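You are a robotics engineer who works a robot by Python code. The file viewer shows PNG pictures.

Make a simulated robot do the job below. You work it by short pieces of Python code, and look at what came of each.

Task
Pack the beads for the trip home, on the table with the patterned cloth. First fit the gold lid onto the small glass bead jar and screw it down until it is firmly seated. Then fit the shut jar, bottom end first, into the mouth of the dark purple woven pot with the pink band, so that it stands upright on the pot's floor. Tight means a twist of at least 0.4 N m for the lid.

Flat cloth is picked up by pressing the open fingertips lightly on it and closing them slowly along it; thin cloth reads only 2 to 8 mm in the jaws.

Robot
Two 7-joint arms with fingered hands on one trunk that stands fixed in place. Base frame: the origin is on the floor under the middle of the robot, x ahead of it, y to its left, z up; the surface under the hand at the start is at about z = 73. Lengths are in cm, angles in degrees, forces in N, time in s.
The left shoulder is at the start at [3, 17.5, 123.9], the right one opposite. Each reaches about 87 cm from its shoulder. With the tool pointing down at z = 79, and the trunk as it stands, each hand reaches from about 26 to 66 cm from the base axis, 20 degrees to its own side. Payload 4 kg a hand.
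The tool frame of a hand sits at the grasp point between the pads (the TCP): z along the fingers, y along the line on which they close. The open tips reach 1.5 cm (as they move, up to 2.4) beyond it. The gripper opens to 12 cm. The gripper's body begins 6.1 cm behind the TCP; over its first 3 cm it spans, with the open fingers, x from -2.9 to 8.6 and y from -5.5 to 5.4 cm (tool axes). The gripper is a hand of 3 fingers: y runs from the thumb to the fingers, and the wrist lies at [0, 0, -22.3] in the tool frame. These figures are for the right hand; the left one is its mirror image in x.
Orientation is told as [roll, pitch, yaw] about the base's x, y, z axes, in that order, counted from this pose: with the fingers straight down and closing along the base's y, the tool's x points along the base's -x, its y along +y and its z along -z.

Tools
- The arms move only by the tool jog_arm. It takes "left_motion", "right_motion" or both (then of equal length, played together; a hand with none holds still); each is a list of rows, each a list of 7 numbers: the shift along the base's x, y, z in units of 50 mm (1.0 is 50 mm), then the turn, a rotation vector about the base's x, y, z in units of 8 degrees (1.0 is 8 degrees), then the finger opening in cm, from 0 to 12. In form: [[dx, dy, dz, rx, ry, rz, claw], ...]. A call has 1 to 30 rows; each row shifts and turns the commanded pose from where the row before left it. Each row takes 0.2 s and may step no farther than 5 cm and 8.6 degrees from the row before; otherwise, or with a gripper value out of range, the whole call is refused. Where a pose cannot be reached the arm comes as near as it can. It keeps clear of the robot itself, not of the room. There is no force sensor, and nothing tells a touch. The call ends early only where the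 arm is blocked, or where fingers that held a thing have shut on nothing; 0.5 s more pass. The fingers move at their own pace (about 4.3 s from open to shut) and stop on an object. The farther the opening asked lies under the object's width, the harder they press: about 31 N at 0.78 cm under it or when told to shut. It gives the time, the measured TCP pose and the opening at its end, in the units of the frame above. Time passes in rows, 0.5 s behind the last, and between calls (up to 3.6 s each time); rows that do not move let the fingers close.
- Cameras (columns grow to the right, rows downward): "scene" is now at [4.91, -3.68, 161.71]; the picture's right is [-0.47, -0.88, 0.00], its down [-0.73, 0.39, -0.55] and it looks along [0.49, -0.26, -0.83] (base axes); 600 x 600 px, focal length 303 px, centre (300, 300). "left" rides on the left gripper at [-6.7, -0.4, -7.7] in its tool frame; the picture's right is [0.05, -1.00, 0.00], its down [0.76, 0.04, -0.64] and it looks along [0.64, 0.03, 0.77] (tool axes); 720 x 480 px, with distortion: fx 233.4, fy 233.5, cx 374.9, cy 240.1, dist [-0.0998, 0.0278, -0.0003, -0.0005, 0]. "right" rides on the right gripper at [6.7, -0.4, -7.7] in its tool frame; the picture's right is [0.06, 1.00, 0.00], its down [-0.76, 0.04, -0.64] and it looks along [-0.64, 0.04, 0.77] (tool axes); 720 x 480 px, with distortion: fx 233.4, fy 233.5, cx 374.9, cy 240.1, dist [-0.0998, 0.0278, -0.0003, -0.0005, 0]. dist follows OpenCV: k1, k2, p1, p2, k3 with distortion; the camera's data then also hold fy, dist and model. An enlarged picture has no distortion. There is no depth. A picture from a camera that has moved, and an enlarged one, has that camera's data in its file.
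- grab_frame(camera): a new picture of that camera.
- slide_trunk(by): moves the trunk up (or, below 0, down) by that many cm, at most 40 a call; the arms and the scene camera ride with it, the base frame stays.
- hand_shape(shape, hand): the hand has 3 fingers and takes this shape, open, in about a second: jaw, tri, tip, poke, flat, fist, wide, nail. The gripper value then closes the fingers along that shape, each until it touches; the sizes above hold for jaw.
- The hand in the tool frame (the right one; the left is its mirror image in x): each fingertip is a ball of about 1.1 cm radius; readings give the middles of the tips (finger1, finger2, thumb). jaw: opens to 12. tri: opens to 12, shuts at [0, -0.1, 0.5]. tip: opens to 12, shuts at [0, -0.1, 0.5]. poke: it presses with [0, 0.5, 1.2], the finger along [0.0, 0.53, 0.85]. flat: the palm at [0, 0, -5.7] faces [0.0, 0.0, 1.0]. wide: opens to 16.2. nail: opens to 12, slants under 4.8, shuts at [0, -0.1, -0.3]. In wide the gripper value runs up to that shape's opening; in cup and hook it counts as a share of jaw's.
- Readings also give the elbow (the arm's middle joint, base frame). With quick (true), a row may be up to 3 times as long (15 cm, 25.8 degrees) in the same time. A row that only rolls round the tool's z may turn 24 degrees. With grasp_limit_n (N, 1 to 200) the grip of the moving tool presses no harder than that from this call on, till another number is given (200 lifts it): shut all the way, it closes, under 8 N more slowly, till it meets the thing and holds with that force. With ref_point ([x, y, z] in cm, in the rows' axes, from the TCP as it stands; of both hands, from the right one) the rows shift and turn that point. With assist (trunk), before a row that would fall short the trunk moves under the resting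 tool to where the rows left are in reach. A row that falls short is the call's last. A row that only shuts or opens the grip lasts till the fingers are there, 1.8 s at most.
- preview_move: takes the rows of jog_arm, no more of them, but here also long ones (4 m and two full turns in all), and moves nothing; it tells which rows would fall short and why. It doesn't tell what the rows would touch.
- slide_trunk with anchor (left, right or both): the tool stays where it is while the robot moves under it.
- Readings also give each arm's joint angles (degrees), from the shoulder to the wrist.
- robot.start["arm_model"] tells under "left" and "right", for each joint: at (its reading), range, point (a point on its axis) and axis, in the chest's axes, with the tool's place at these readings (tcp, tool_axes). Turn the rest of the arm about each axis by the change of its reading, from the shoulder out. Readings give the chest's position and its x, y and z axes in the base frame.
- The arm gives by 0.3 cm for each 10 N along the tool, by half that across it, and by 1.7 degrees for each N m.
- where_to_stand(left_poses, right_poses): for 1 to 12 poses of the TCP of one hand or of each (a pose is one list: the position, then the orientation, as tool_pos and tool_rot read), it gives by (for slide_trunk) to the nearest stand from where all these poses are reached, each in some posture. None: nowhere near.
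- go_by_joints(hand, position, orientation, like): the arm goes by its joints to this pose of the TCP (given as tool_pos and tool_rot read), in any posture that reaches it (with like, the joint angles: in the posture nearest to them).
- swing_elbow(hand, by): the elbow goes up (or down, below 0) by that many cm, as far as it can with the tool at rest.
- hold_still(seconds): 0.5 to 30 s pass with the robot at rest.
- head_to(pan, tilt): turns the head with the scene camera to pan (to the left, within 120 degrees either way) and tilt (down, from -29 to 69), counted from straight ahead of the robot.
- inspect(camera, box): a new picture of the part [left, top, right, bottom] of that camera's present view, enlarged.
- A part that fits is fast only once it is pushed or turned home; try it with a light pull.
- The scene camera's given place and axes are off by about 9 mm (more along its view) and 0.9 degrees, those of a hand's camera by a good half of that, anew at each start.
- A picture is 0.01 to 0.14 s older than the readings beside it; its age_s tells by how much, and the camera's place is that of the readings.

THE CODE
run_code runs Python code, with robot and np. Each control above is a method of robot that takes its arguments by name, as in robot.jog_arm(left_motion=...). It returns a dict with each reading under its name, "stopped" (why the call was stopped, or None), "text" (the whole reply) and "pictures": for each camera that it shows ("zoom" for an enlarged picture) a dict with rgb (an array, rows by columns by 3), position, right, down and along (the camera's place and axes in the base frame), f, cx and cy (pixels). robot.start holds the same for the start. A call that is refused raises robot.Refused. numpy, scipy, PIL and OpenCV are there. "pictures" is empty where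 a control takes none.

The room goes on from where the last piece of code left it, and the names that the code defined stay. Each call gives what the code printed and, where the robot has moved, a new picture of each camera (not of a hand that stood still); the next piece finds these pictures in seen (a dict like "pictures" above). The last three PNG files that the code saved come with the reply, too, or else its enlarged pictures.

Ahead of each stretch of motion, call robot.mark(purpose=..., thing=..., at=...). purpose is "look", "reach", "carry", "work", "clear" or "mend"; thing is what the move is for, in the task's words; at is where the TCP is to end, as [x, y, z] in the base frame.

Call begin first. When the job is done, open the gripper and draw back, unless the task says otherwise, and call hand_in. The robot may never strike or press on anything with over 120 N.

Request:
begin()

```text
The code runs in /workdir/runs/start0.
clock: 0.0
left_tool_pos: [48.15, 5.97, 117.89]
left_tool_rot: [0.1, 0.0, 0.0]
left_gripper_width: 12.02
left_shape: jaw
left_fingertips: [[-1.49, 7.13, 0.53], [1.5, 7.14, 0.5], [0.01, -7.21, 0.27]]
left_joint angles: [-19.6, 32.3, 0.7, 93.1, -21.5, 63.5, 121.4]
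left_elbow: [22.69, 19.95, 150.89]
right_tool_pos: [50.48, -35.73, 107.86]
right_tool_rot: [0.1, 0.0, 0.0]
right_gripper_width: 11.98
right_shape: jaw
right_fingertips: [[1.5, 6.99, 0.48], [-1.41, 6.98, 0.46], [0.0, -7.15, 0.32]]
right_joint angles: [15.9, 34.6, -2.6, 87.4, -22.0, 53.7, -95.5]
right_elbow: [24.31, -31.86, 145.47]
trunk travel left (down, up): [-30.1, 23.9]
chest position: [-0.03, 0.13, 123.91]
chest axes: [[1.0, 0.0004, -0.0004], [-0.0004, 1.0, 0.0], [0.0004, 0.0, 1.0]]
head pan, tilt: [-28.3, 56.4]
at 0 s; pictures: scene, right, left
```

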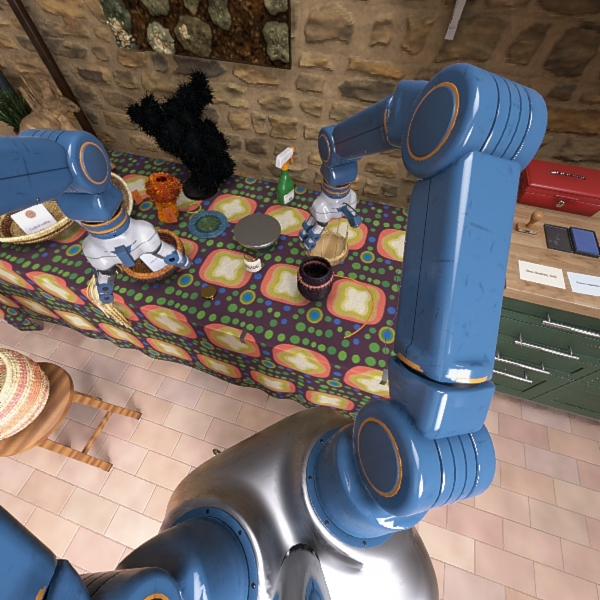

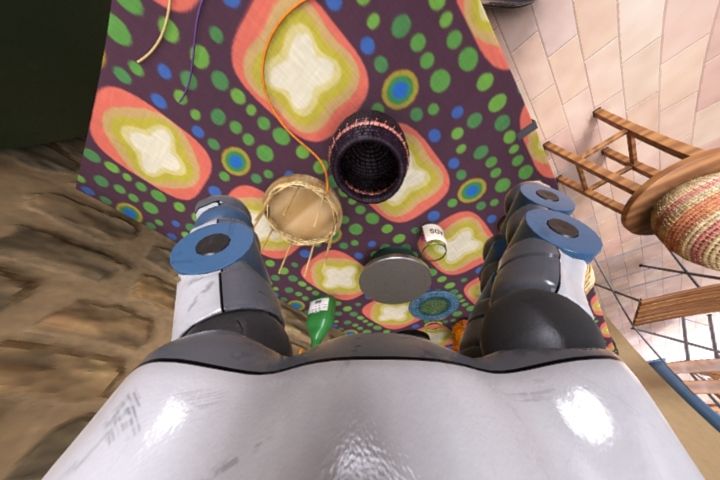

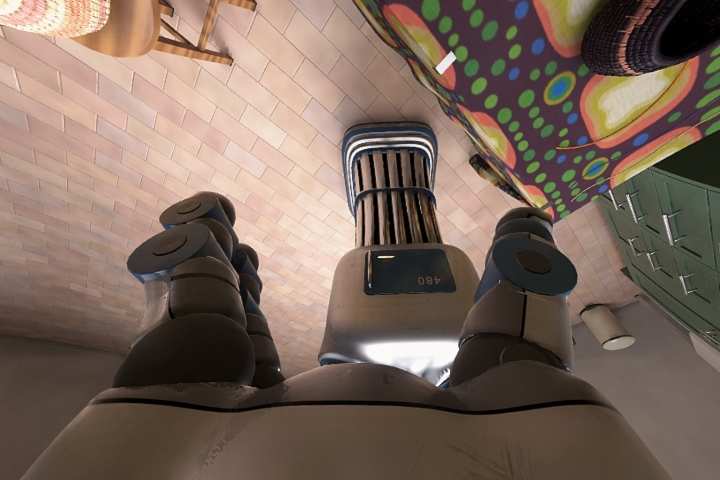

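```python
from PIL import Image
import json
print(robot.start.keys())
print(json.dumps(robot.start['arm_model'],default=lambda o: o.tolist() if hasattr(o,'tolist') else str(o)))
for k,v in robot.start['pictures'].items():
    print(k,{a:b for a,b in v.items() if a!='rgb'})
r=robot.inspect(camera='scene',box=[180,190,360,370])
z1=r['pictures']['zoom']; print({a:b for a,b in z1.items() if a!='rgb'}, z1['rgb'].shape)
Image.fromarray(z1['rgb']).save('a.png')
r=robot.inspect(camera='scene',box=[190,220,290,320])
z2=r['pictures']['zoom']; print({a:b for a,b in z2.items() if a!='rgb'}, z2['rgb'].shape)
Image.fromarray(z2['rgb']).save('b.png')
r=robot.inspect(camera='right',box=[300,90,520,310])
z3=r['pictures']['zoom']; print({a:b for a,b in z3.items() if a!='rgb'}, z3['rgb'].shape)
Image.fromarray(z3['rgb']).save('c.png')
```

```text
dict_keys(['stopped', 'text', 'clock', 'left_tool_pos', 'left_tool_rot', 'left_gripper_width', 'left_shape', 'left_fingertips', 'left_joint angles', 'left_elbow', 'right_tool_pos', 'right_tool_rot', 'right_gripper_width', 'right_shape', 'right_fingertips', 'right_joint angles', 'right_elbow', 'trunk travel left (down, up)', 'chest position', 'chest axes', 'head pan, tilt', 'pictures', 'arm_model'])
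{"left": {"at": [-19.6, 32.33, 0.69, 93.09, -21.5, 63.46, 121.42], "range": [[-129.0, 129.0], [-84.0, 118.0], [-147.0, 147.0], [2.0, 147.0], [-164.0, 164.0], [-115.0, 115.0], [-172.0, 172.0]], "point": [[2.95, 12.02, -15.01], [2.95, 17.5, 0.02], [7.98, 18.71, 8.56], [22.56, 19.88, 27.05], [32.03, 15.65, 25.65], [47.99, 5.91, 16.32], [47.99, 5.91, 9.32]], "axis": [[-0.0004, 0.3429, 0.9394], [0.3355, 0.885, -0.3229], [-0.5035, -0.1212, -0.8554], [0.345, 0.8795, -0.3278], [-0.7638, 0.466, 0.4466], [0.521, 0.8536, 0.0003], [-0.0005, 0.0, 1.0]], "slides": [false, false, false, false, false, false, false], "tcp": [48.0, 5.91, -5.93], "tool_axes": [[-1.0, -0.0004, -0.0005], [-0.0004, 1.0, 0.0], [0.0005, 0.0, -1.0]]}, "right": {"at": [15.87, 34.58, -2.56, 87.38, -21.96, 53.73, -95.5], "range": [[-129.0, 129.0], [-84.0, 118.0], [-147.0, 147.0], [2.0, 147.0], [-164.0, 164.0], [-115.0, 115.0], [-172.0, 172.0]], "point": [[2.95, -12.01, -15.01], [2.95, -17.5, 0.02], [8.4, -21.77, 7.21], [23.91, -31.95, 21.75], [33.64, -34.23, 18.64], [50.43, -35.83, 6.3], [50.44, -35.83, -0.7]], "axis": [[0.0004, 0.3429, -0.9394], [0.2733, 0.9036, 0.3299], [0.5457, -0.4281, 0.7204], [0.3083, 0.9019, 0.3024], [0.8033, -0.0766, -0.5906], [0.0954, 0.9954, 0.0007], [0.0013, 0.0006, -1.0]], "slides": [false, false, false, false, false, false, false], "tcp": [50.46, -35.82, -15.96], "tool_axes": [[-1.0, -0.0005, -0.0013], [-0.0005, 1.0, 0.0006], [0.0013, 0.0006, -1.0]]}}
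scene {'position': array([  4.91,  -3.68, 161.71]), 'right': array([-4.740e-01, -8.805e-01,  2.000e-04]), 'down': array([-0.7339,  0.3949, -0.5527]), 'along': array([ 0.4866, -0.2621, -0.8334]), 'f': 303.4, 'cx': 300.0, 'cy': 300.0, 'age_s': 0.026}
right {'position': array([ 43.77, -36.14, 115.52]), 'right': array([-5.650e-02,  9.984e-01,  9.000e-04]), 'down': array([0.7642, 0.0426, 0.6436]), 'along': array([ 0.6425,  0.0371, -0.7654]), 'f': 233.4, 'cx': 374.9, 'cy': 240.1, 'fy': 233.5, 'dist': array([-0.0998,  0.0278, -0.0003, -0.0005,  0.    ]), 'model': 'radial', 'age_s': 0.047}
left {'position': array([ 54.68,   5.61, 125.66]), 'right': array([-5.370e-02, -9.986e-01, -4.000e-04]), 'down': array([-0.7647,  0.0408,  0.6431]), 'along': array([-0.6422,  0.0348, -0.7657]), 'f': 233.4, 'cx': 374.9, 'cy': 240.1, 'fy': 233.5, 'dist': array([-0.0998,  0.0278, -0.0003, -0.0005,  0.    ]), 'model': 'radial', 'age_s': 0.042}
{'position': array([  4.91,  -3.68, 161.71]), 'right': array([-4.740e-01, -8.805e-01,  2.000e-04]), 'down': array([-0.7339,  0.3949, -0.5527]), 'along': array([ 0.4866, -0.2621, -0.8334]), 'f': 1011.5, 'cx': 400.0, 'cy': 366.7, 'age_s': 0.026} (600, 600, 3)
{'position': array([  4.91,  -3.68, 161.71]), 'right': array([-4.740e-01, -8.805e-01,  2.000e-04]), 'down': array([-0.7339,  0.3949, -0.5527]), 'along': array([ 0.4866, -0.2621, -0.8334]), 'f': 1820.6, 'cx': 660.0, 'cy': 480.0, 'age_s': 0.026} (600, 600, 3)
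{'position': array([ 43.77, -36.14, 115.52]), 'right': array([-5.650e-02,  9.984e-01,  9.000e-04]), 'down': array([0.7642, 0.0426, 0.6436]), 'along': array([ 0.6425,  0.0371, -0.7654]), 'f': 480.3, 'cx': 280.3, 'cy': 331.3, 'age_s': 0.047} (482, 720, 3)
at 0 s; pictures: a.png, b.png, c.png
```

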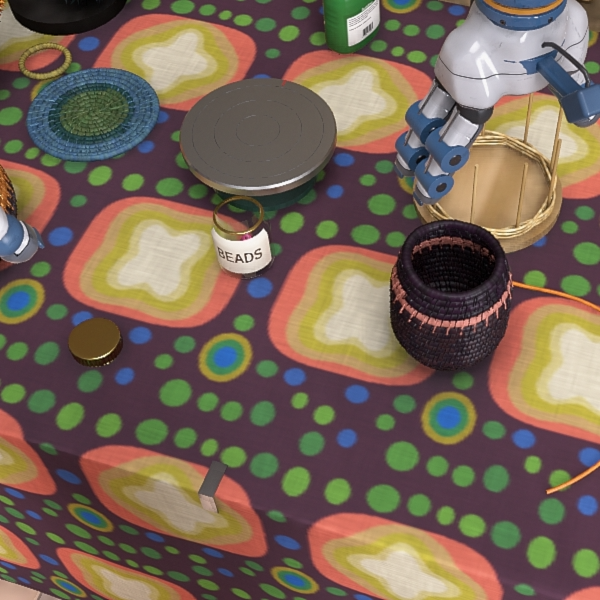

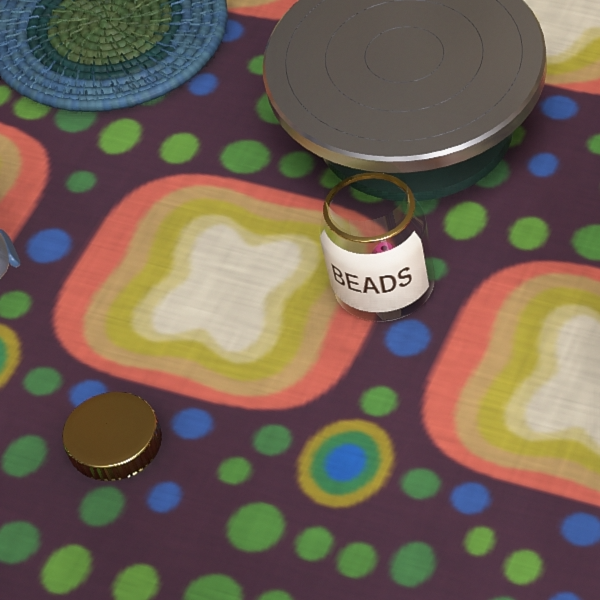

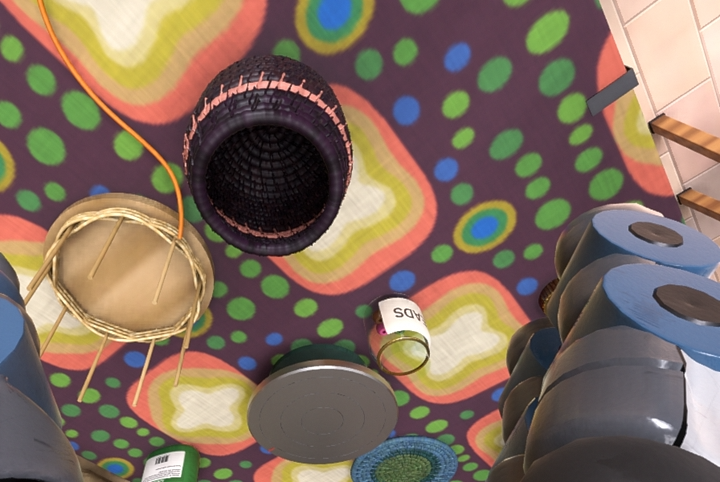

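```python
import cv2
from scipy.spatial.transform import Rotation as Rot
def ray(c,u,v):
    if 'dist' in c and c.get('dist') is not None:
        K=np.array([[c['f'],0,c['cx']],[0,c.get('fy',c['f']),c['cy']],[0,0,1]])
        p=cv2.undistortPointsIter(np.array([[[u,v]]],float),K,np.array(c['dist']),None,None,(3,100,1e-9))[0,0]
    else:
        p=[(u-c['cx'])/c['f'],(v-c['cy'])/c['f']]
    d=p[0]*np.array(c['right'])+p[1]*np.array(c['down'])+np.array(c['along'])
    return np.array(c['position'],float),d/np.linalg.norm(d)
def onz(c,u,v,z):
    o,d=ray(c,u,v); return o+d*(z-o[2])/d[2]
def proj(c,P):
    P=np.atleast_2d(P)-c['position']
    X=np.stack([P@c['right'],P@c['down'],P@c['along']],1)
    if 'dist' in c and c.get('dist') is not None:
        K=np.array([[c['f'],0,c['cx']],[0,c.get('fy',c['f']),c['cy']],[0,0,1]])
        return cv2.projectPoints(X,np.zeros(3),np.zeros(3),K,np.array(c['dist']))[0][:,0]
    return np.stack([c['cx']+c['f']*X[:,0]/X[:,2],c['cy']+c['f']*X[:,1]/X[:,2]],1)
def tri(*rs):
    A=np.zeros((3,3));b=np.zeros(3)
    for o,d in rs:
        M=np.eye(3)-np.outer(d,d);A+=M;b+=M@o
    p=np.linalg.solve(A,b)
    return p,[np.linalg.norm(np.cross(p-o,d)) for o,d in rs]
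def zoom(cam,box,name=None):
    z=robot.inspect(camera=cam,box=box)['pictures']['zoom']
    if name: Image.fromarray(z['rgb']).save(name)
    return z
np.set_printoptions(precision=2,suppress=True)
sj=zoom('scene',[228,238,278,288],'a.png')
sl=zoom('scene',[184,268,234,318],'b.png')
sp=zoom('scene',[285,248,345,308],'c.png')
```

```text
at 0 s; pictures: a.png, b.png, c.png
```

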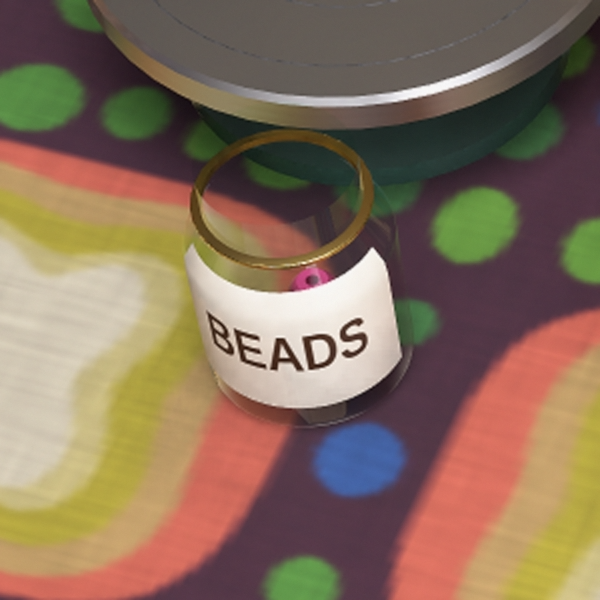

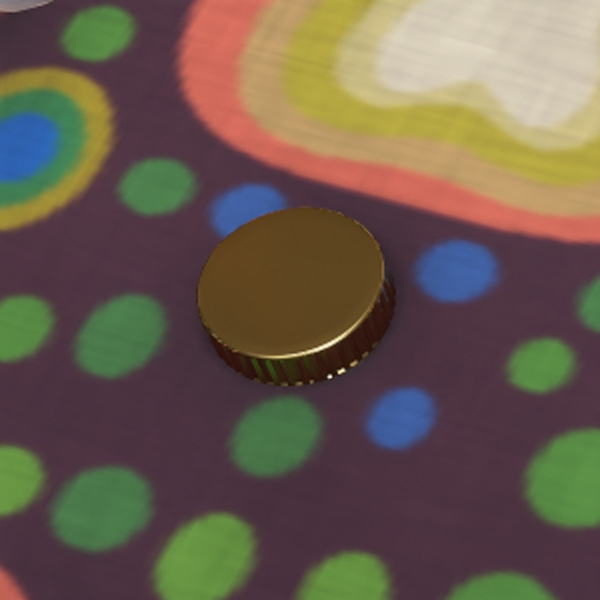

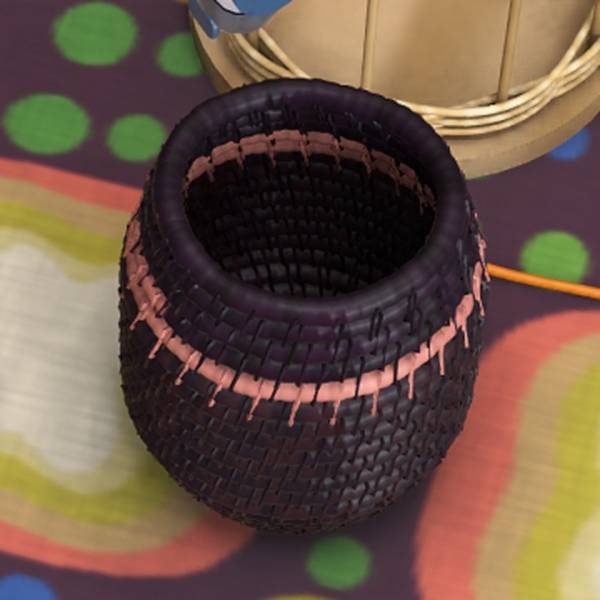

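```python
rj=zoom('right',[385,208,485,275],'a.png')
rp=zoom('right',[290,105,450,212],'b.png')
rl=zoom('right',[440,150,560,260],'c.png')
```

```text
at 0 s; pictures: a.png, b.png, c.png
```

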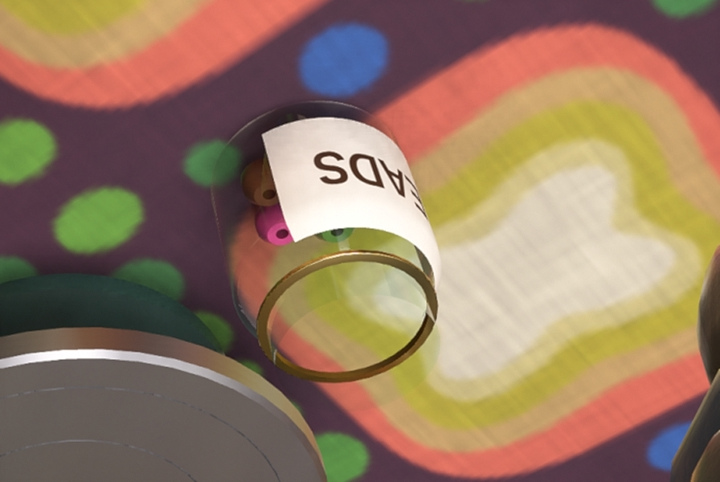

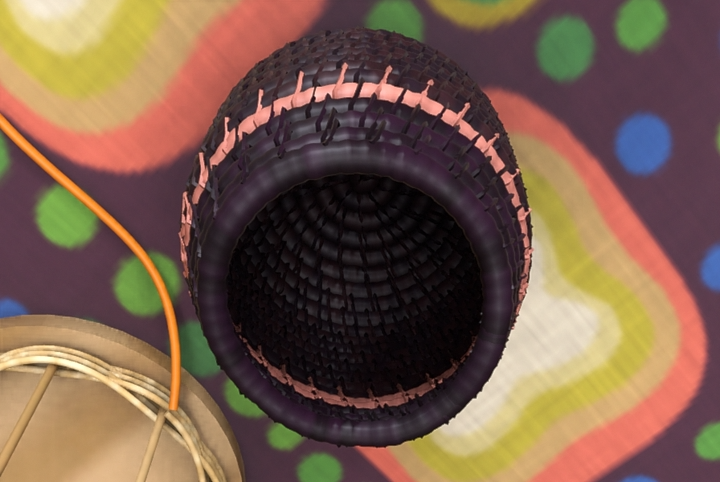

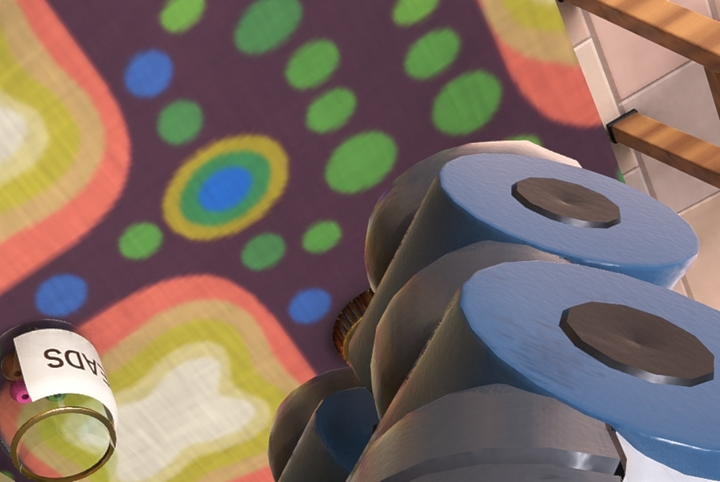

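```python
print('blue',tri(ray(sj,359,459),ray(rj,344,60)))
print('ring',tri(ray(z1,225,356),ray(rl,226,187)))
print('blue lid',tri(ray(sl,457,271),ray(rl,310,305)))
print('green',tri(ray(sj,475,225),ray(rj,99,219)))
print('green pot',tri(ray(sp,555,258),ray(rp,148,283)))
print('green pot2',tri(ray(sp,137,138),ray(rp,320,470)))
print('jar rim',tri(ray(sj,282,199),ray(rj,347,316)))
print('pot rim',tri(ray(sp,310,200),ray(rp,353,293)))
```

```text
blue (array([ 70.57, -22.29,  75.77]), [np.float64(0.5290883585398193), np.float64(0.5290883585398382)])
ring (array([ 64.47, -15.68,  75.25]), [np.float64(0.556605342314816), np.float64(0.5566053423148137)])
blue lid (array([71.22, -8.88, 74.85]), [np.float64(0.6705730614509974), np.float64(0.670573061450987)])
green (array([ 76.53, -28.91,  76.53]), [np.float64(0.6288938789004198), np.float64(0.628893878900417)])
green pot (array([ 55.44, -44.09,  83.4 ]), [np.float64(2.0876517894520292), np.float64(2.0876517894520457)])
green pot2 (array([ 68.07, -37.4 ,  78.16]), [np.float64(0.3278470725754606), np.float64(0.3278470725754822)])
jar rim (array([ 74.98, -22.62,  82.39]), [np.float64(0.7158723719698662), np.float64(0.7158723719698876)])
pot rim (array([ 54.74, -36.2 ,  89.83]), [np.float64(0.14374922682601204), np.float64(0.14374922682599559)])
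at 0 s; pictures: none, as the robot has not moved
```

```python
def ortho(c,z,xr=(30,110),yr=(-70,20),s=10):
    xs=np.arange(xr[1],xr[0],-1/s); ys=np.arange(yr[1],yr[0],-1/s)
    X,Y=np.meshgrid(xs,ys,indexing='ij')
    P=np.stack([X.ravel(),Y.ravel(),np.full(X.size,z)],1)
    Q=P-c['position']; Z=Q@c['along']; x=(Q@c['right'])/Z; y=(Q@c['down'])/Z
    if c.get('dist') is not None:
        k1,k2,p1,p2,k3=c['dist']; r2=x*x+y*y; g=1+k1*r2+k2*r2*r2
        x,y=x*g+2*p1*x*y+p2*(r2+2*x*x),y*g+p1*(r2+2*y*y)+2*p2*x*y
    u=c['cx']+c['f']*x; v=c['cy']+c.get('fy',c['f'])*y
    u[Z<=0]=-10
    return cv2.remap(c['rgb'],(u-0.5).reshape(X.shape).astype('f4'),(v-0.5).reshape(X.shape).astype('f4'),cv2.INTER_LINEAR)
S0=zoom('scene',[130,150,420,440])
R0=zoom('right',[150,10,570,290])
L0=zoom('left',[400,0,720,214])
Image.fromarray(ortho(S0,73)).save('a.png');Image.fromarray(ortho(R0,73)).save('b.png');Image.fromarray(ortho(L0,73)).save('c.png')
for c in (S0,R0,L0): print({a:b for a,b in c.items() if a!='rgb'}, c['rgb'].shape)
```

```text
{'position': array([  4.91,  -3.68, 161.71]), 'right': array([-0.47, -0.88,  0.  ]), 'down': array([-0.73,  0.39, -0.55]), 'along': array([ 0.49, -0.26, -0.83]), 'f': 627.8, 'cx': 351.7, 'cy': 310.3, 'age_s': 0.026} (600, 600, 3)
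{'position': array([ 43.77, -36.14, 115.52]), 'right': array([-0.06,  1.  ,  0.  ]), 'down': array([0.76, 0.04, 0.64]), 'along': array([ 0.64,  0.04, -0.77]), 'f': 366.1, 'cx': 383.8, 'cy': 396.3, 'age_s': 0.047} (482, 720, 3)
{'position': array([ 54.68,   5.61, 125.66]), 'right': array([-0.05, -1.  , -0.  ]), 'down': array([-0.76,  0.04,  0.64]), 'along': array([-0.64,  0.03, -0.77]), 'f': 474.9, 'cx': -45.3, 'cy': 535.2, 'age_s': 0.042} (482, 720, 3)
at 0 s; pictures: a.png, b.png, c.png
```

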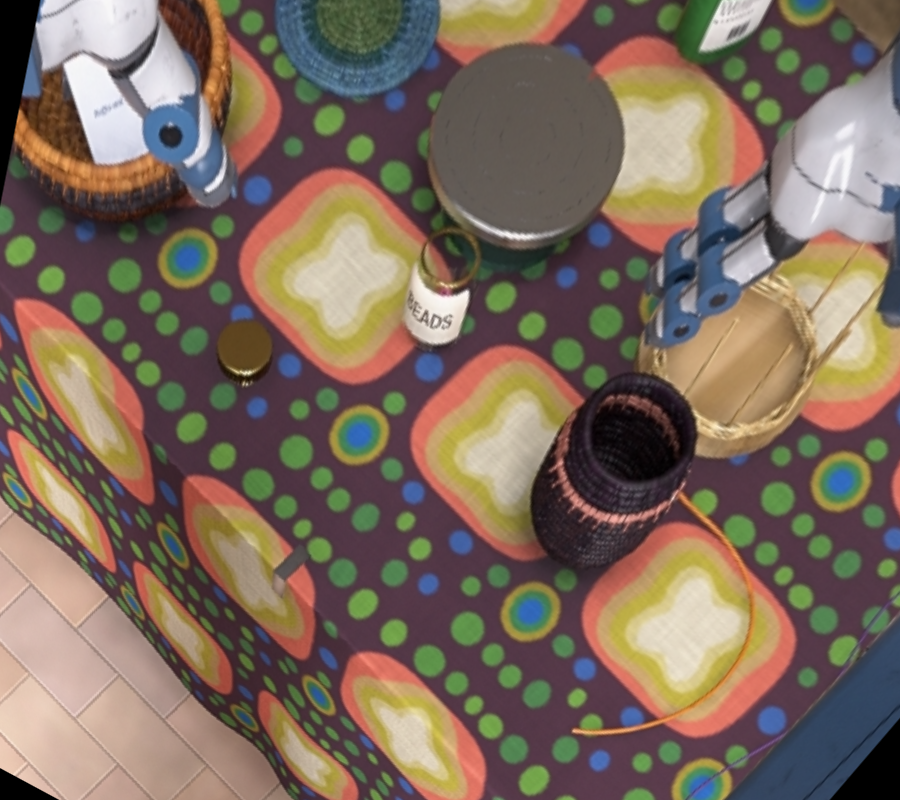

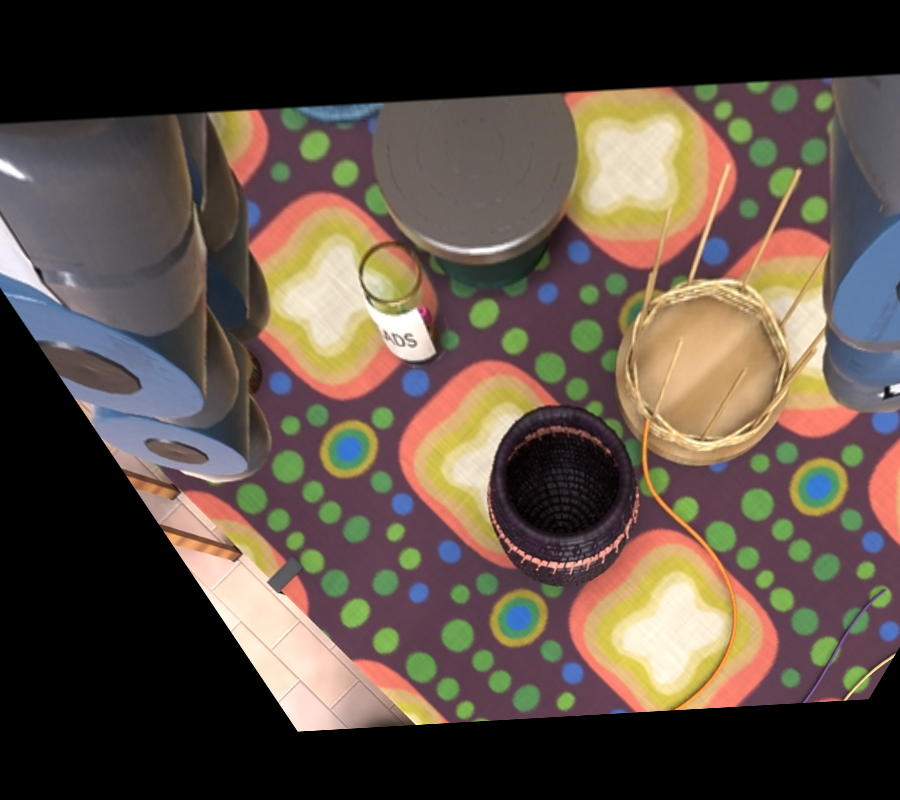

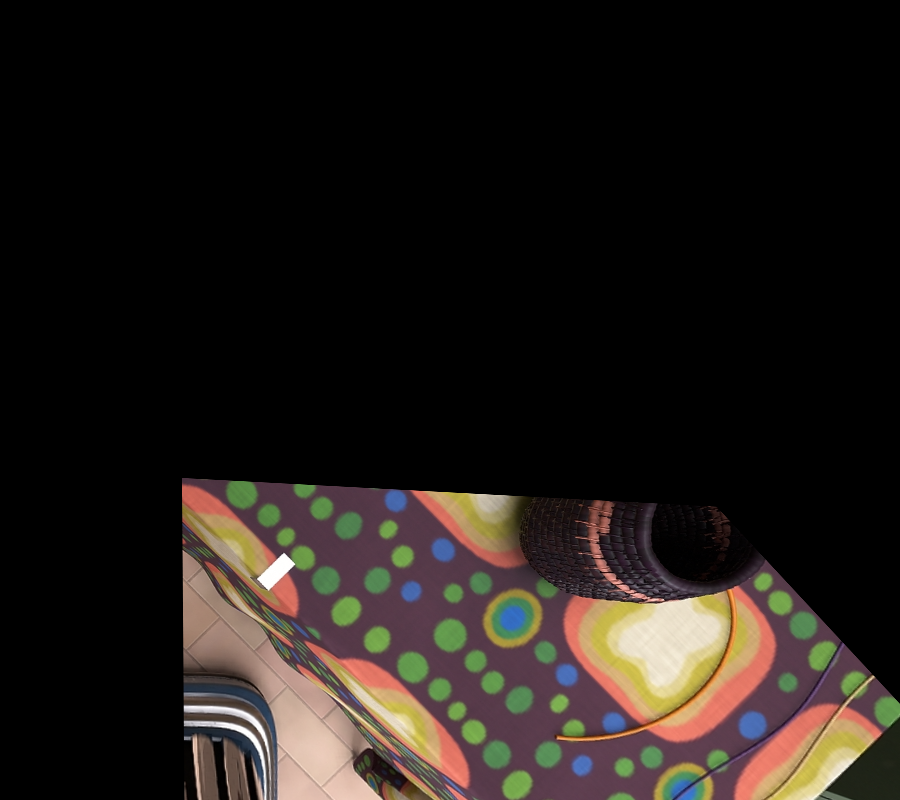

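```python
from scipy.optimize import least_squares
from scipy import ndimage as ndi
def dots(c,z=73,xr=(25,110),yr=(-80,20),s=10):
    im=ortho(c,z,xr,yr,s); f=cv2.GaussianBlur(im,(0,0),1.0).astype(float)
    R,G,B=f[...,0],f[...,1],f[...,2]
    out=[]
    for kind,m in (('g',(G>R+8)&(G>B+4)),('b',(B>R+28)&(B>G+20))):
        lab,n=ndi.label(m)
        for i,sl_ in enumerate(ndi.find_objects(lab)):
            mm=lab[sl_]==i+1; a=mm.sum()
            if a<120 or a>1100: continue
            ii,jj=np.nonzero(mm); ev=np.linalg.eigvalsh(np.cov(ii,jj))
            if ev[1]/ev[0]>1.45 or a/(4*np.pi*np.sqrt(ev[0]*ev[1]))<0.97: continue
            p=np.array([xr[1]-(ii.mean()+sl_[0].start)/s,yr[1]-(jj.mean()+sl_[1].start)/s,z])
            out.append((kind,p,proj(c,p)[0],a))
    return out
dS,dR,dL=dots(S0),dots(R0),dots(L0)
print(len(dS),len(dR),len(dL))
def match(A,B,off,tol=1.3):
    m=[]
    for it in range(3):
        m=[]
        for i,a in enumerate(A):
            pa=a[1][:2]+off if it==0 else np.r_[a[1][:2],1]@H
            d=[np.linalg.norm(pa-b[1][:2])+(100 if a[0]!=b[0] else 0) for b in B]; j=int(np.argmin(d))
            if d[j]<(tol if it==0 else 0.4): m.append((i,j))
        H=np.linalg.lstsq(np.array([np.r_[A[i][1][:2],1] for i,j in m]),np.array([B[j][1][:2] for i,j in m]),rcond=None)[0]
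    return m,H
mSR,H=match(dS,dR,np.array([-1.2,1.4]));print(len(mSR),H.round(4).tolist())
mSL,H=match(dS,dL,np.array([-0.7,1.8]));print(len(mSL),H.round(4).tolist())
mRL,H=match(dR,dL,np.array([0,0.7]));print(len(mRL),H.round(4).tolist())
def corr(c,e):
    c2=dict(c); M=np.stack([c['right'],c['down'],c['along']],1)
    U,_,Vt=np.linalg.svd(M); M=U@Vt
    c2['position']=np.array(c['position'])+M@e[:3]
    M2=M@Rot.from_rotvec(np.radians(e[3:6])).as_matrix()
    c2['right'],c2['down'],c2['along']=M2.T
    return c2
sig=np.r_[0.45,0.45,0.8,0.55,0.55,0.55, 0.3,0.3,0.4,0.3,0.3,0.3, 0.3,0.3,0.4,0.3,0.3,0.3]
def res(x,zs=1.0):
    z=x[18]; cs,cr,cl=corr(S0,x[:6]),corr(R0,x[6:12]),corr(L0,x[12:18]); r=[]
    for m,ca,A,cb,B in ((mSR,cs,dS,cr,dR),(mSL,cs,dS,cl,dL),(mRL,cr,dR,cl,dL)):
        for i,j in m: r+=list((onz(ca,*A[i][2],z)-onz(cb,*B[j][2],z))[:2]/0.05)
    return np.r_[r,x[:18]/sig,(z-73)/zs]
s=least_squares(res,np.r_[np.zeros(18),73],loss='soft_l1')
print(s.x[:6],s.x[6:12],s.x[12:18],s.x[18],np.std(s.fun[:-19])*0.05)
print(np.sqrt(np.diag(np.linalg.inv(s.jac.T@s.jac))))
E={'scene':s.x[:6],'right':s.x[6:12],'left':s.x[12:18]};ZT=s.x[18]
```

```text
103 73 43
58 [[0.9689, 0.0186], [-0.0154, 0.9733], [0.3863, -0.6237]]
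36 [[0.9896, 0.0067], [-0.0033, 0.9915], [-0.2654, 1.1859]]
29 [[1.0172, -0.0105], [0.0127, 1.0168], [-0.4481, 1.6647]]
[-0.33  0.47 -0.08 -0.46 -0.38 -0.48] [-0.01  0.17 -0.43 -0.12 -0.08  0.43] [ 0.17 -0.12  0.09 -0.09  0.15 -0.27] 72.49254056493476 0.010445693039509436
[0.3  0.29 0.53 0.06 0.15 0.21 0.26 0.27 0.31 0.07 0.17 0.2  0.3  0.28
 0.28 0.09 0.17 0.2  0.49]
at 0 s; pictures: none, as the robot has not moved
```

```python
s=least_squares(lambda x:res(x,0.35),s.x,loss='soft_l1')
E={'scene':s.x[:6],'right':s.x[6:12],'left':s.x[12:18]};ZT=s.x[18];print(E,ZT)
cS=lambda c:corr(c,E['scene']); cR=lambda c:corr(c,E['right']); cL=lambda c:corr(c,E['left'])
print('jar rim',tri(ray(cS(sj),282,199),ray(cR(rj),347,316)))
print('pot rim',tri(ray(cS(sp),310,200),ray(cR(rp),353,293)))
def circ(cx,cy,z,r,n=180):
    t=np.linspace(0,2*np.pi,n); return np.stack([cx+r*np.cos(t),cy+r*np.sin(t),np.full(n,z)],1)
def fitcirc(obs,x0,fixz=None):
    def f(x):
        z=x[2] if fixz is None else fixz
        return [np.linalg.norm(onz(c,u,v,z)[:2]-x[:2])-x[3] for c,pts in obs for u,v in pts]
    s=least_squares(f,x0); 
    if fixz is not None: s.x[2]=fixz
    return s.x,np.std(s.fun)
print('jar rim outer',fitcirc([(cS(sj),[(190,205),(374,192),(290,129),(220,152),(350,146)]),(cR(rj),[(256,327),(438,305),(335,383),(280,367),(410,355)])],[76,-22,80,2.8]))
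print('pot inner',fitcirc([(cS(sp),[(181,200),(440,205),(310,297),(225,272),(400,272)]),(cR(rp),[(227,290),(483,290),(355,173),(265,207),(448,205)])],[55,-36,88,3.6]))
print('pot outer',fitcirc([(cS(sp),[(153,190),(468,205),(310,78),(200,105),(420,113)]),(cR(rp),[(197,290),(511,290),(360,447),(245,400),(465,405)])],[55,-36,88,4.6]))
for z in (74,74.3,74.6): print('lid',fitcirc([(cS(sl),[(197,298),(385,268),(305,206),(275,359),(230,234),(350,330),(215,337),(365,225)])],[74,-4,74,2.8],fixz=z))
print('lid bottom',fitcirc([(cS(sl),[(395,295),(285,386),(340,373),(375,345),(235,372),(212,348)])],[74,-4,74,2.8],fixz=ZT))
print('jar bottom',fitcirc([(cS(sj),[(310,427),(260,418),(370,410),(400,378),(225,392)]),(cR(rj),[(315,99),(270,107),(235,132),(360,108)])],[74,-22,74,2.8],fixz=ZT))
lp=zoom('left',[570,0,720,100],'c.png')
```

```text
{'scene': array([-0.34,  0.36,  0.07, -0.46, -0.37, -0.47]), 'right': array([ 0.05,  0.25, -0.53, -0.12, -0.09,  0.44]), 'left': array([ 0.29, -0.05,  0.06, -0.1 ,  0.15, -0.26])} 72.79634367392232
jar rim (array([ 76.91, -21.58,  79.95]), [np.float64(0.0355444529021794), np.float64(0.0355444529021779)])
pot rim (array([ 56.39, -36.14,  86.35]), [np.float64(0.17127564682654764), np.float64(0.17127564682656388)])
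jar rim outer (array([ 76.93, -21.61,  80.04,   2.71]), np.float64(0.023432990413062384))
pot inner (array([ 56.64, -36.11,  86.44,   4.05]), np.float64(0.05626093742345121))
pot outer (array([ 56.74, -36.15,  86.41,   4.94]), np.float64(0.06704816586244611))
lid (array([73.47, -2.88, 74.  ,  2.7 ]), np.float64(0.03019644355427233))
lid (array([73.24, -2.89, 74.3 ,  2.69]), np.float64(0.0300928556950255))
lid (array([73.  , -2.89, 74.6 ,  2.68]), np.float64(0.029989267827419473))
lid bottom (array([73.36, -2.82, 72.8 ,  2.75]), np.float64(0.009032249692692925))
jar bottom (array([ 77.  , -21.63,  72.8 ,   3.04]), np.float64(0.04623952530521468))
at 0 s; pictures: c.png
```

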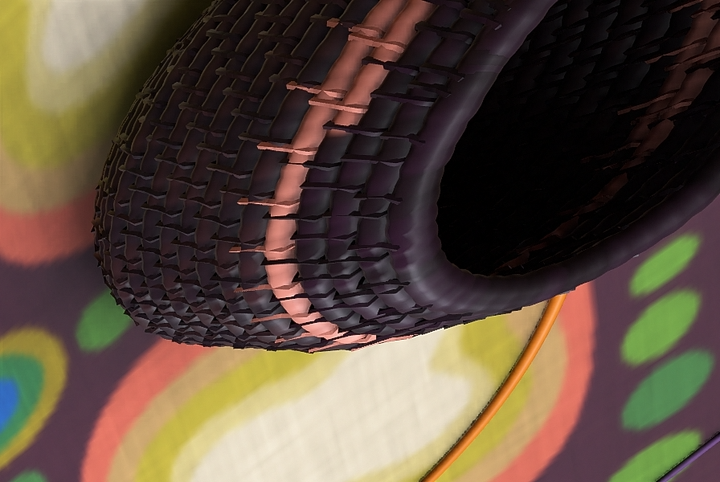

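```python
def gam(im,g=0.45): return (255*(im/255.)**g).astype('u1')
rp2=zoom('right',[330,125,410,205])
im=gam(rp2['rgb']).copy()
for z in (73,74,75,76,77,78):
    u,v=proj(cR(rp2),[56.7,-36.13,z])[0]; cv2.circle(im,(int(u),int(v)),2,(255,255,0),-1); cv2.putText(im,str(z),(int(u)+90,int(v)),0,0.3,(255,255,0))
Image.fromarray(im).resize((1440,964),Image.LANCZOS).save('a.png')
Image.fromarray(gam(sp['rgb'],0.6)).resize((1000,1000),Image.LANCZOS).save('b.png')
rj2=zoom('right',[405,218,461,266])
Image.fromarray(gam(rj2['rgb'],0.8)).resize((1440,964),Image.LANCZOS).save('c.png')
```

```text
at 0 s; pictures: a.png, b.png, c.png
```

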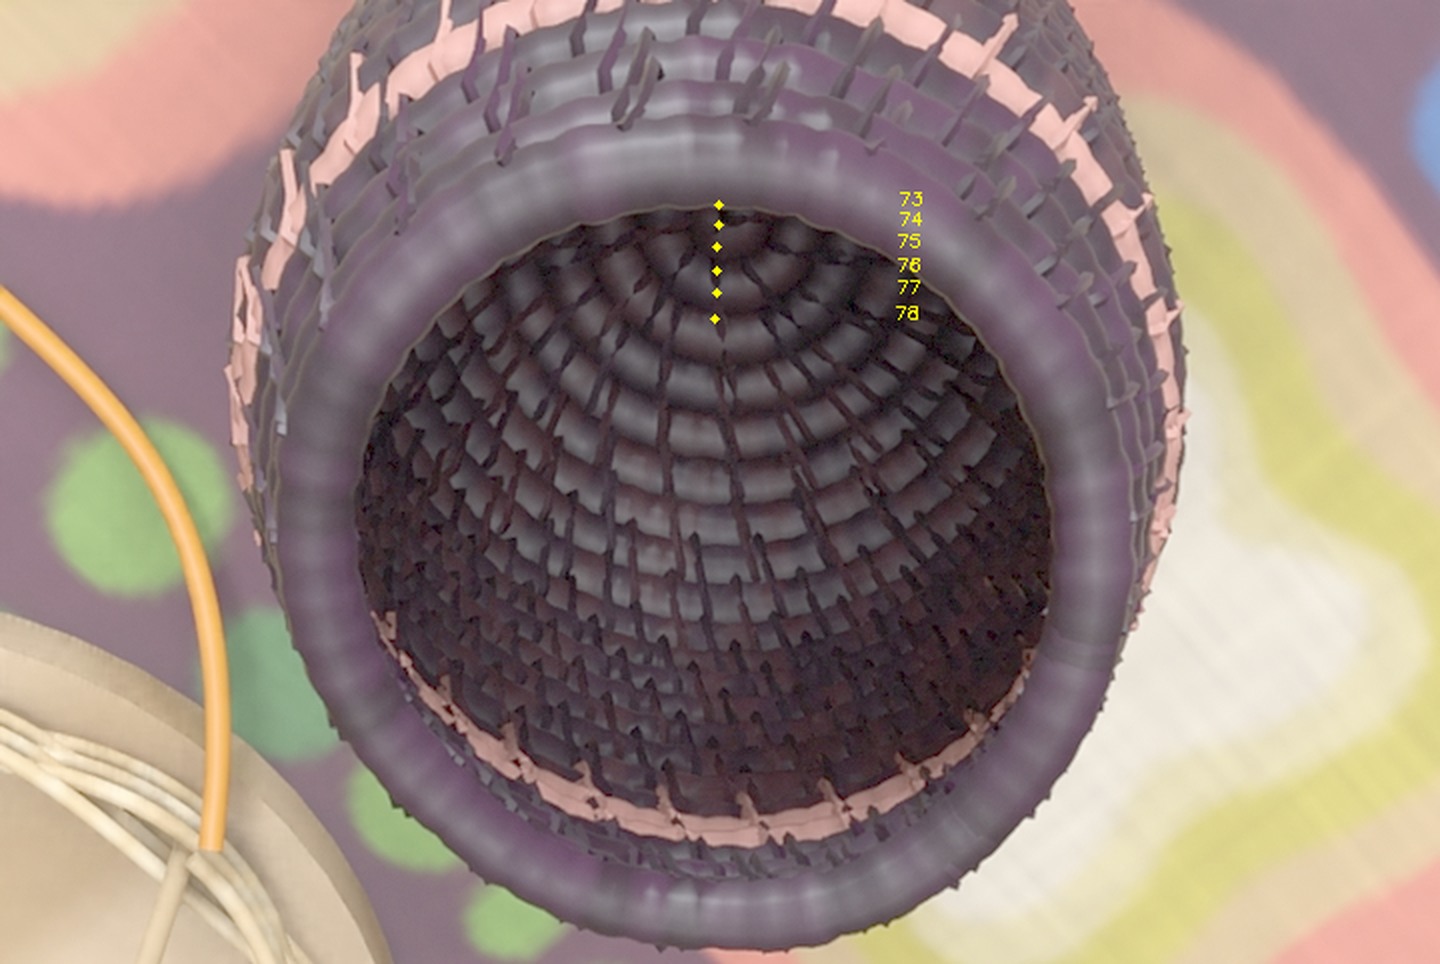

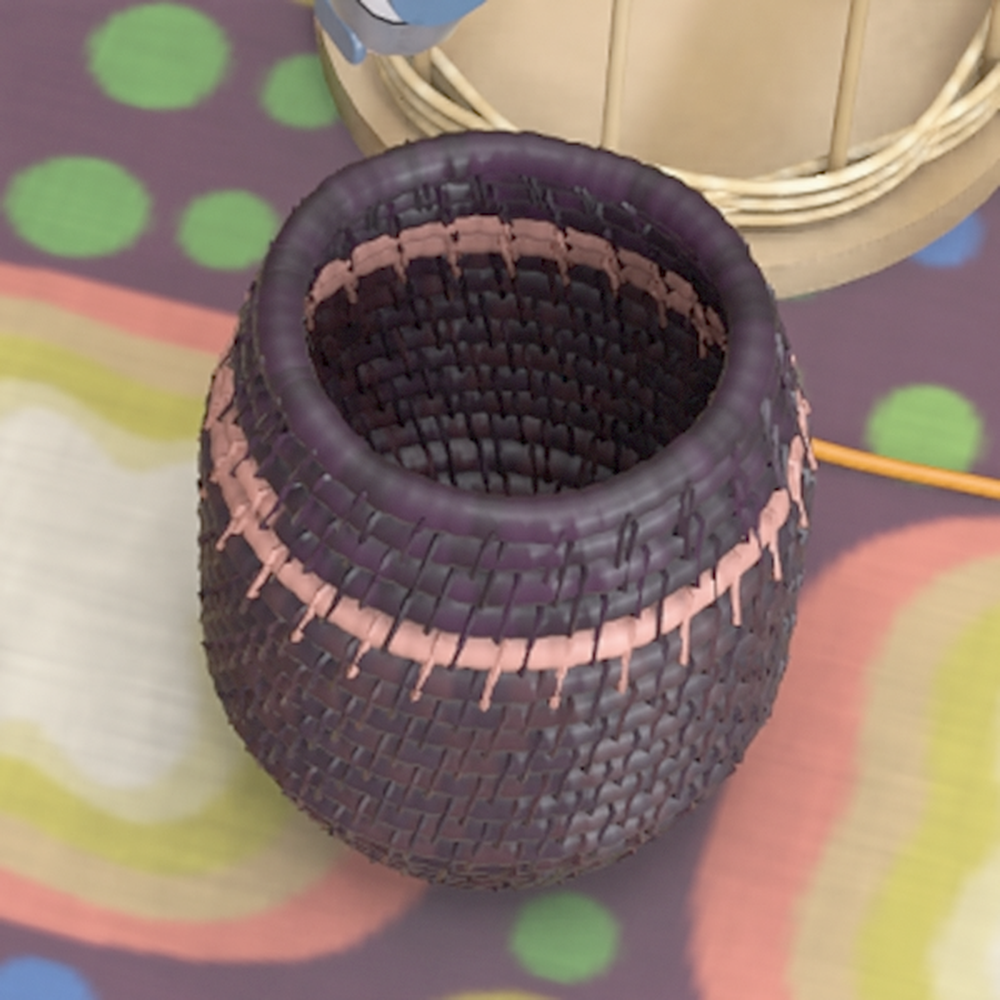

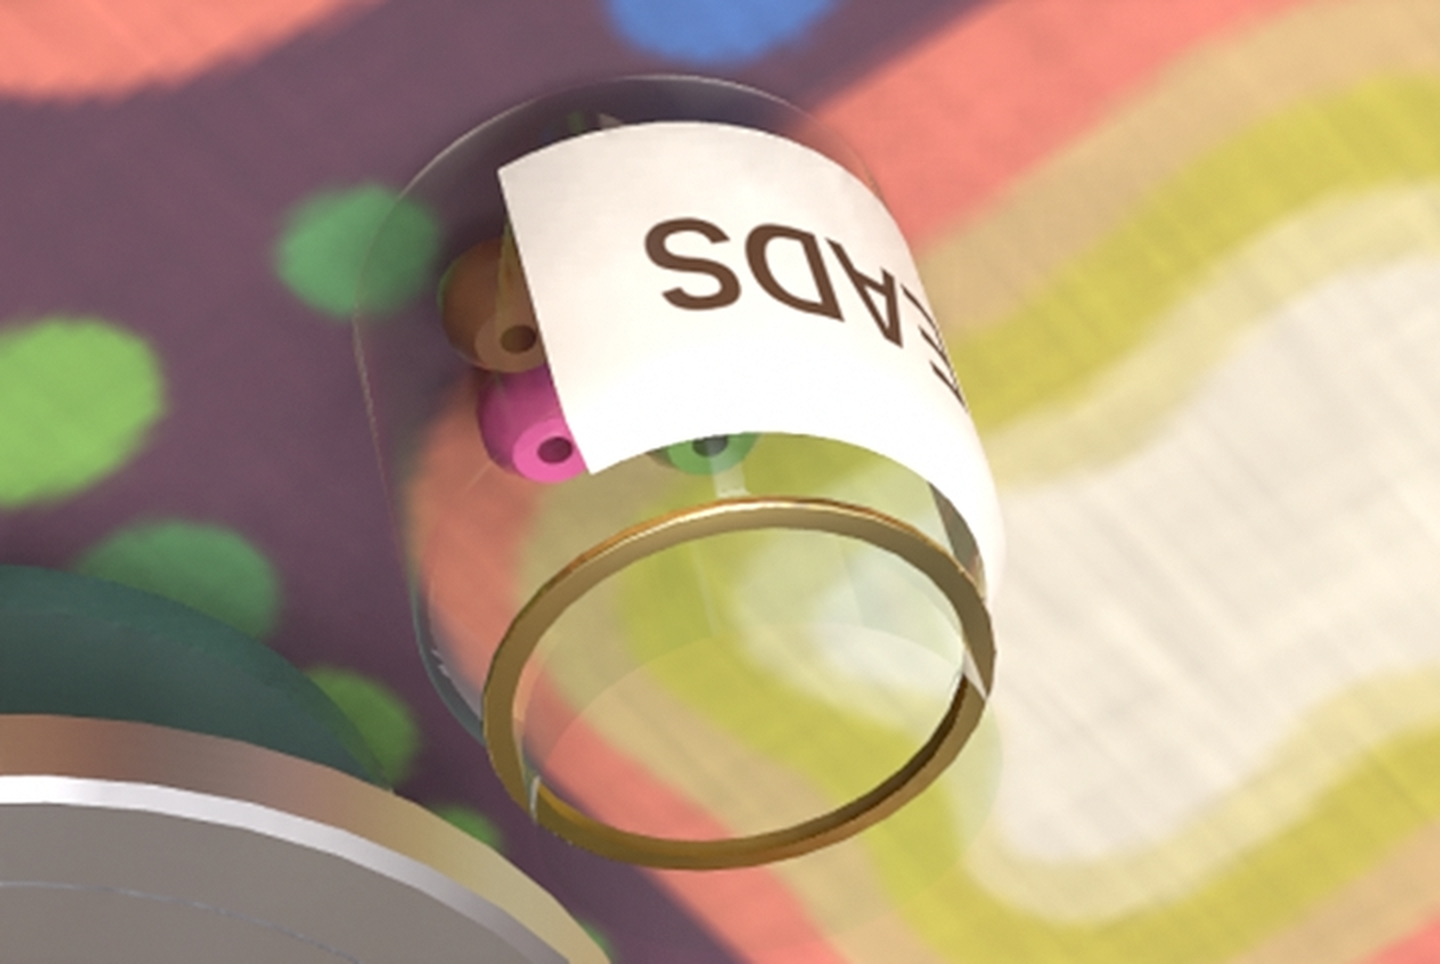

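```python
hR=zoom('scene',[280,140,400,260],'a.png')
hL=zoom('scene',[60,175,200,315],'b.png')
hA=zoom('scene',[0,100,420,520],'c.png')
```

```text
at 0 s; pictures: a.png, b.png, c.png
```

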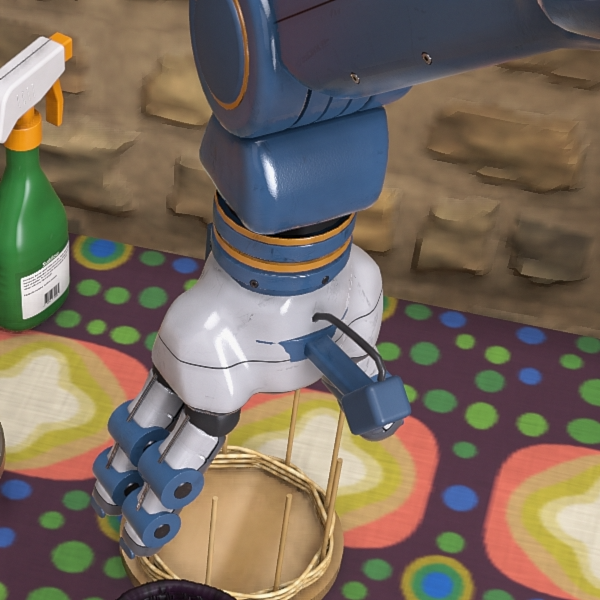

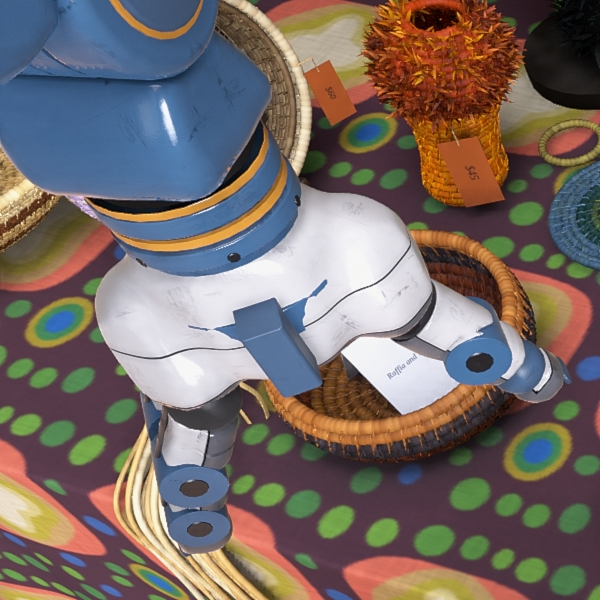

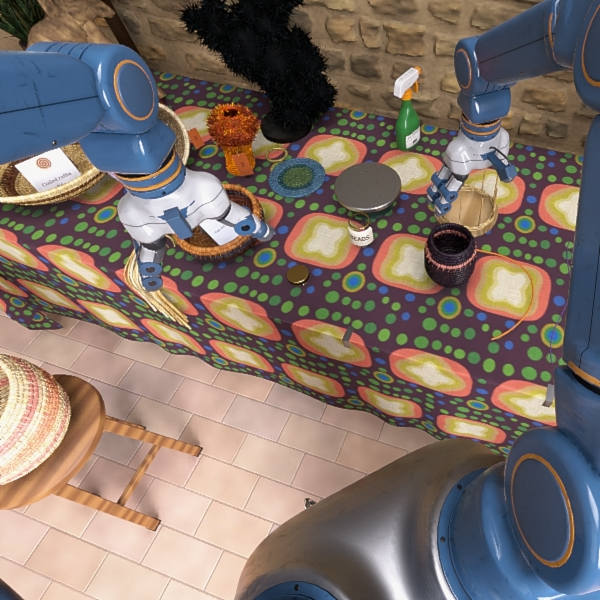

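```python
PC=np.array([56.7,-36.13])
silS=[(248,295),(232,345),(215,385),(203,450),(197,520),(199,590),(204,650),(222,710),(250,755),(290,795),(340,835),(400,870),(470,890),(560,883),(630,858),(700,805),(755,745),(790,670),(802,590),(812,520),(815,460),(803,390),(780,330)]
silL=[(205,0),(165,55),(130,115),(105,170),(94,220),(100,270),(120,305),(150,335),(200,347),(280,350),(360,347),(440,335),(520,318)]
silR=[(355,29),(300,40),(260,68),(225,112),(198,165),(182,225),(183,270),(400,36),(450,62),(490,100),(515,150),(530,210),(532,255),(525,300)]
for z in np.arange(72.8,87,0.7):
    out=[]
    for c,pts,k in ((cS(sp),silS,0.6),(cL(lp),silL,1),(cR(rp),silR,1)):
        out.append(min(np.linalg.norm(onz(c,u*k,v*k,z)[:2]-PC) for u,v in pts))
    print(round(z,1),np.round(out,2))
print('turntable',fitcirc([(cS(z1),[(180,140),(337,130),(262,78),(205,95),(315,95)]),(cR(z3),[(247,412),(398,410),(322,464),(270,447),(375,447)])],[88,-29,80,9]))
print('weave base',fitcirc([(cR(z3),[(120,193),(60,212),(185,215),(213,275),(42,250)])],[72,-50,74,8],fixz=73.5))
print('clip',onz(cS(z1),217,465,ZT),onz(cS(z1),208,492,ZT))
print('edge',onz(cL(L0),*proj(L0,[110-60,20-27.5,73])[0],ZT),onz(cS(z1),0,430,ZT),onz(cS(z1),300,523,ZT),onz(cS(z1),480,580,ZT))
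print('basket',onz(cS(hL),420,462,ZT+2),onz(cS(hL),535,340,ZT+6))
print('cane',[onz(cR(z3),u,v,ZT+.3) for u,v in [(45,10),(75,75),(130,130)]])
```

```text
72.8 [4.01 3.86 5.22]
73.5 [4.42 4.34 5.35]
74.2 [4.79 4.82 5.47]
74.9 [5.15 5.28 5.59]
75.6 [5.51 5.57 5.71]
76.3 [5.82 5.85 5.8 ]
77.0 [6.07 6.09 5.86]
77.7 [6.11 6.08 5.88]
78.4 [6.11 6.13 5.91]
79.1 [6.12 6.24 5.94]
79.8 [6.13 6.1  5.98]
80.5 [6.12 6.03 5.98]
81.2 [6.09 6.02 5.96]
81.9 [6.02 6.08 5.95]
82.6 [5.97 5.91 5.94]
83.3 [5.79 5.83 5.84]
84.0 [5.61 5.79 5.7 ]
84.7 [5.41 5.57 5.55]
85.4 [5.21 5.45 5.43]
86.1 [5.07 5.31 5.32]
86.8 [4.99 5.09 5.23]
turntable (array([ 88.36, -28.61,  79.04,   8.94]), np.float64(0.23131352908941935))
weave base (array([ 71.9 , -50.14,  73.5 ,   8.71]), np.float64(0.18832290617914677))
clip [54.18 -8.75 72.8 ] [51.85 -6.87 72.8 ]
edge [49.95 -7.79 72.8 ] [68.    9.08 72.8 ] [ 44.74 -13.4   72.8 ] [ 31.87 -25.68  72.8 ]
basket [84.69 11.69 74.8 ] [89.28 -0.61 78.8 ]
cane [array([ 49.28, -53.21,  73.1 ]), array([ 53.61, -51.97,  73.1 ]), array([ 57.72, -48.19,  73.1 ])]
at 0 s; pictures: none, as the robot has not moved
```

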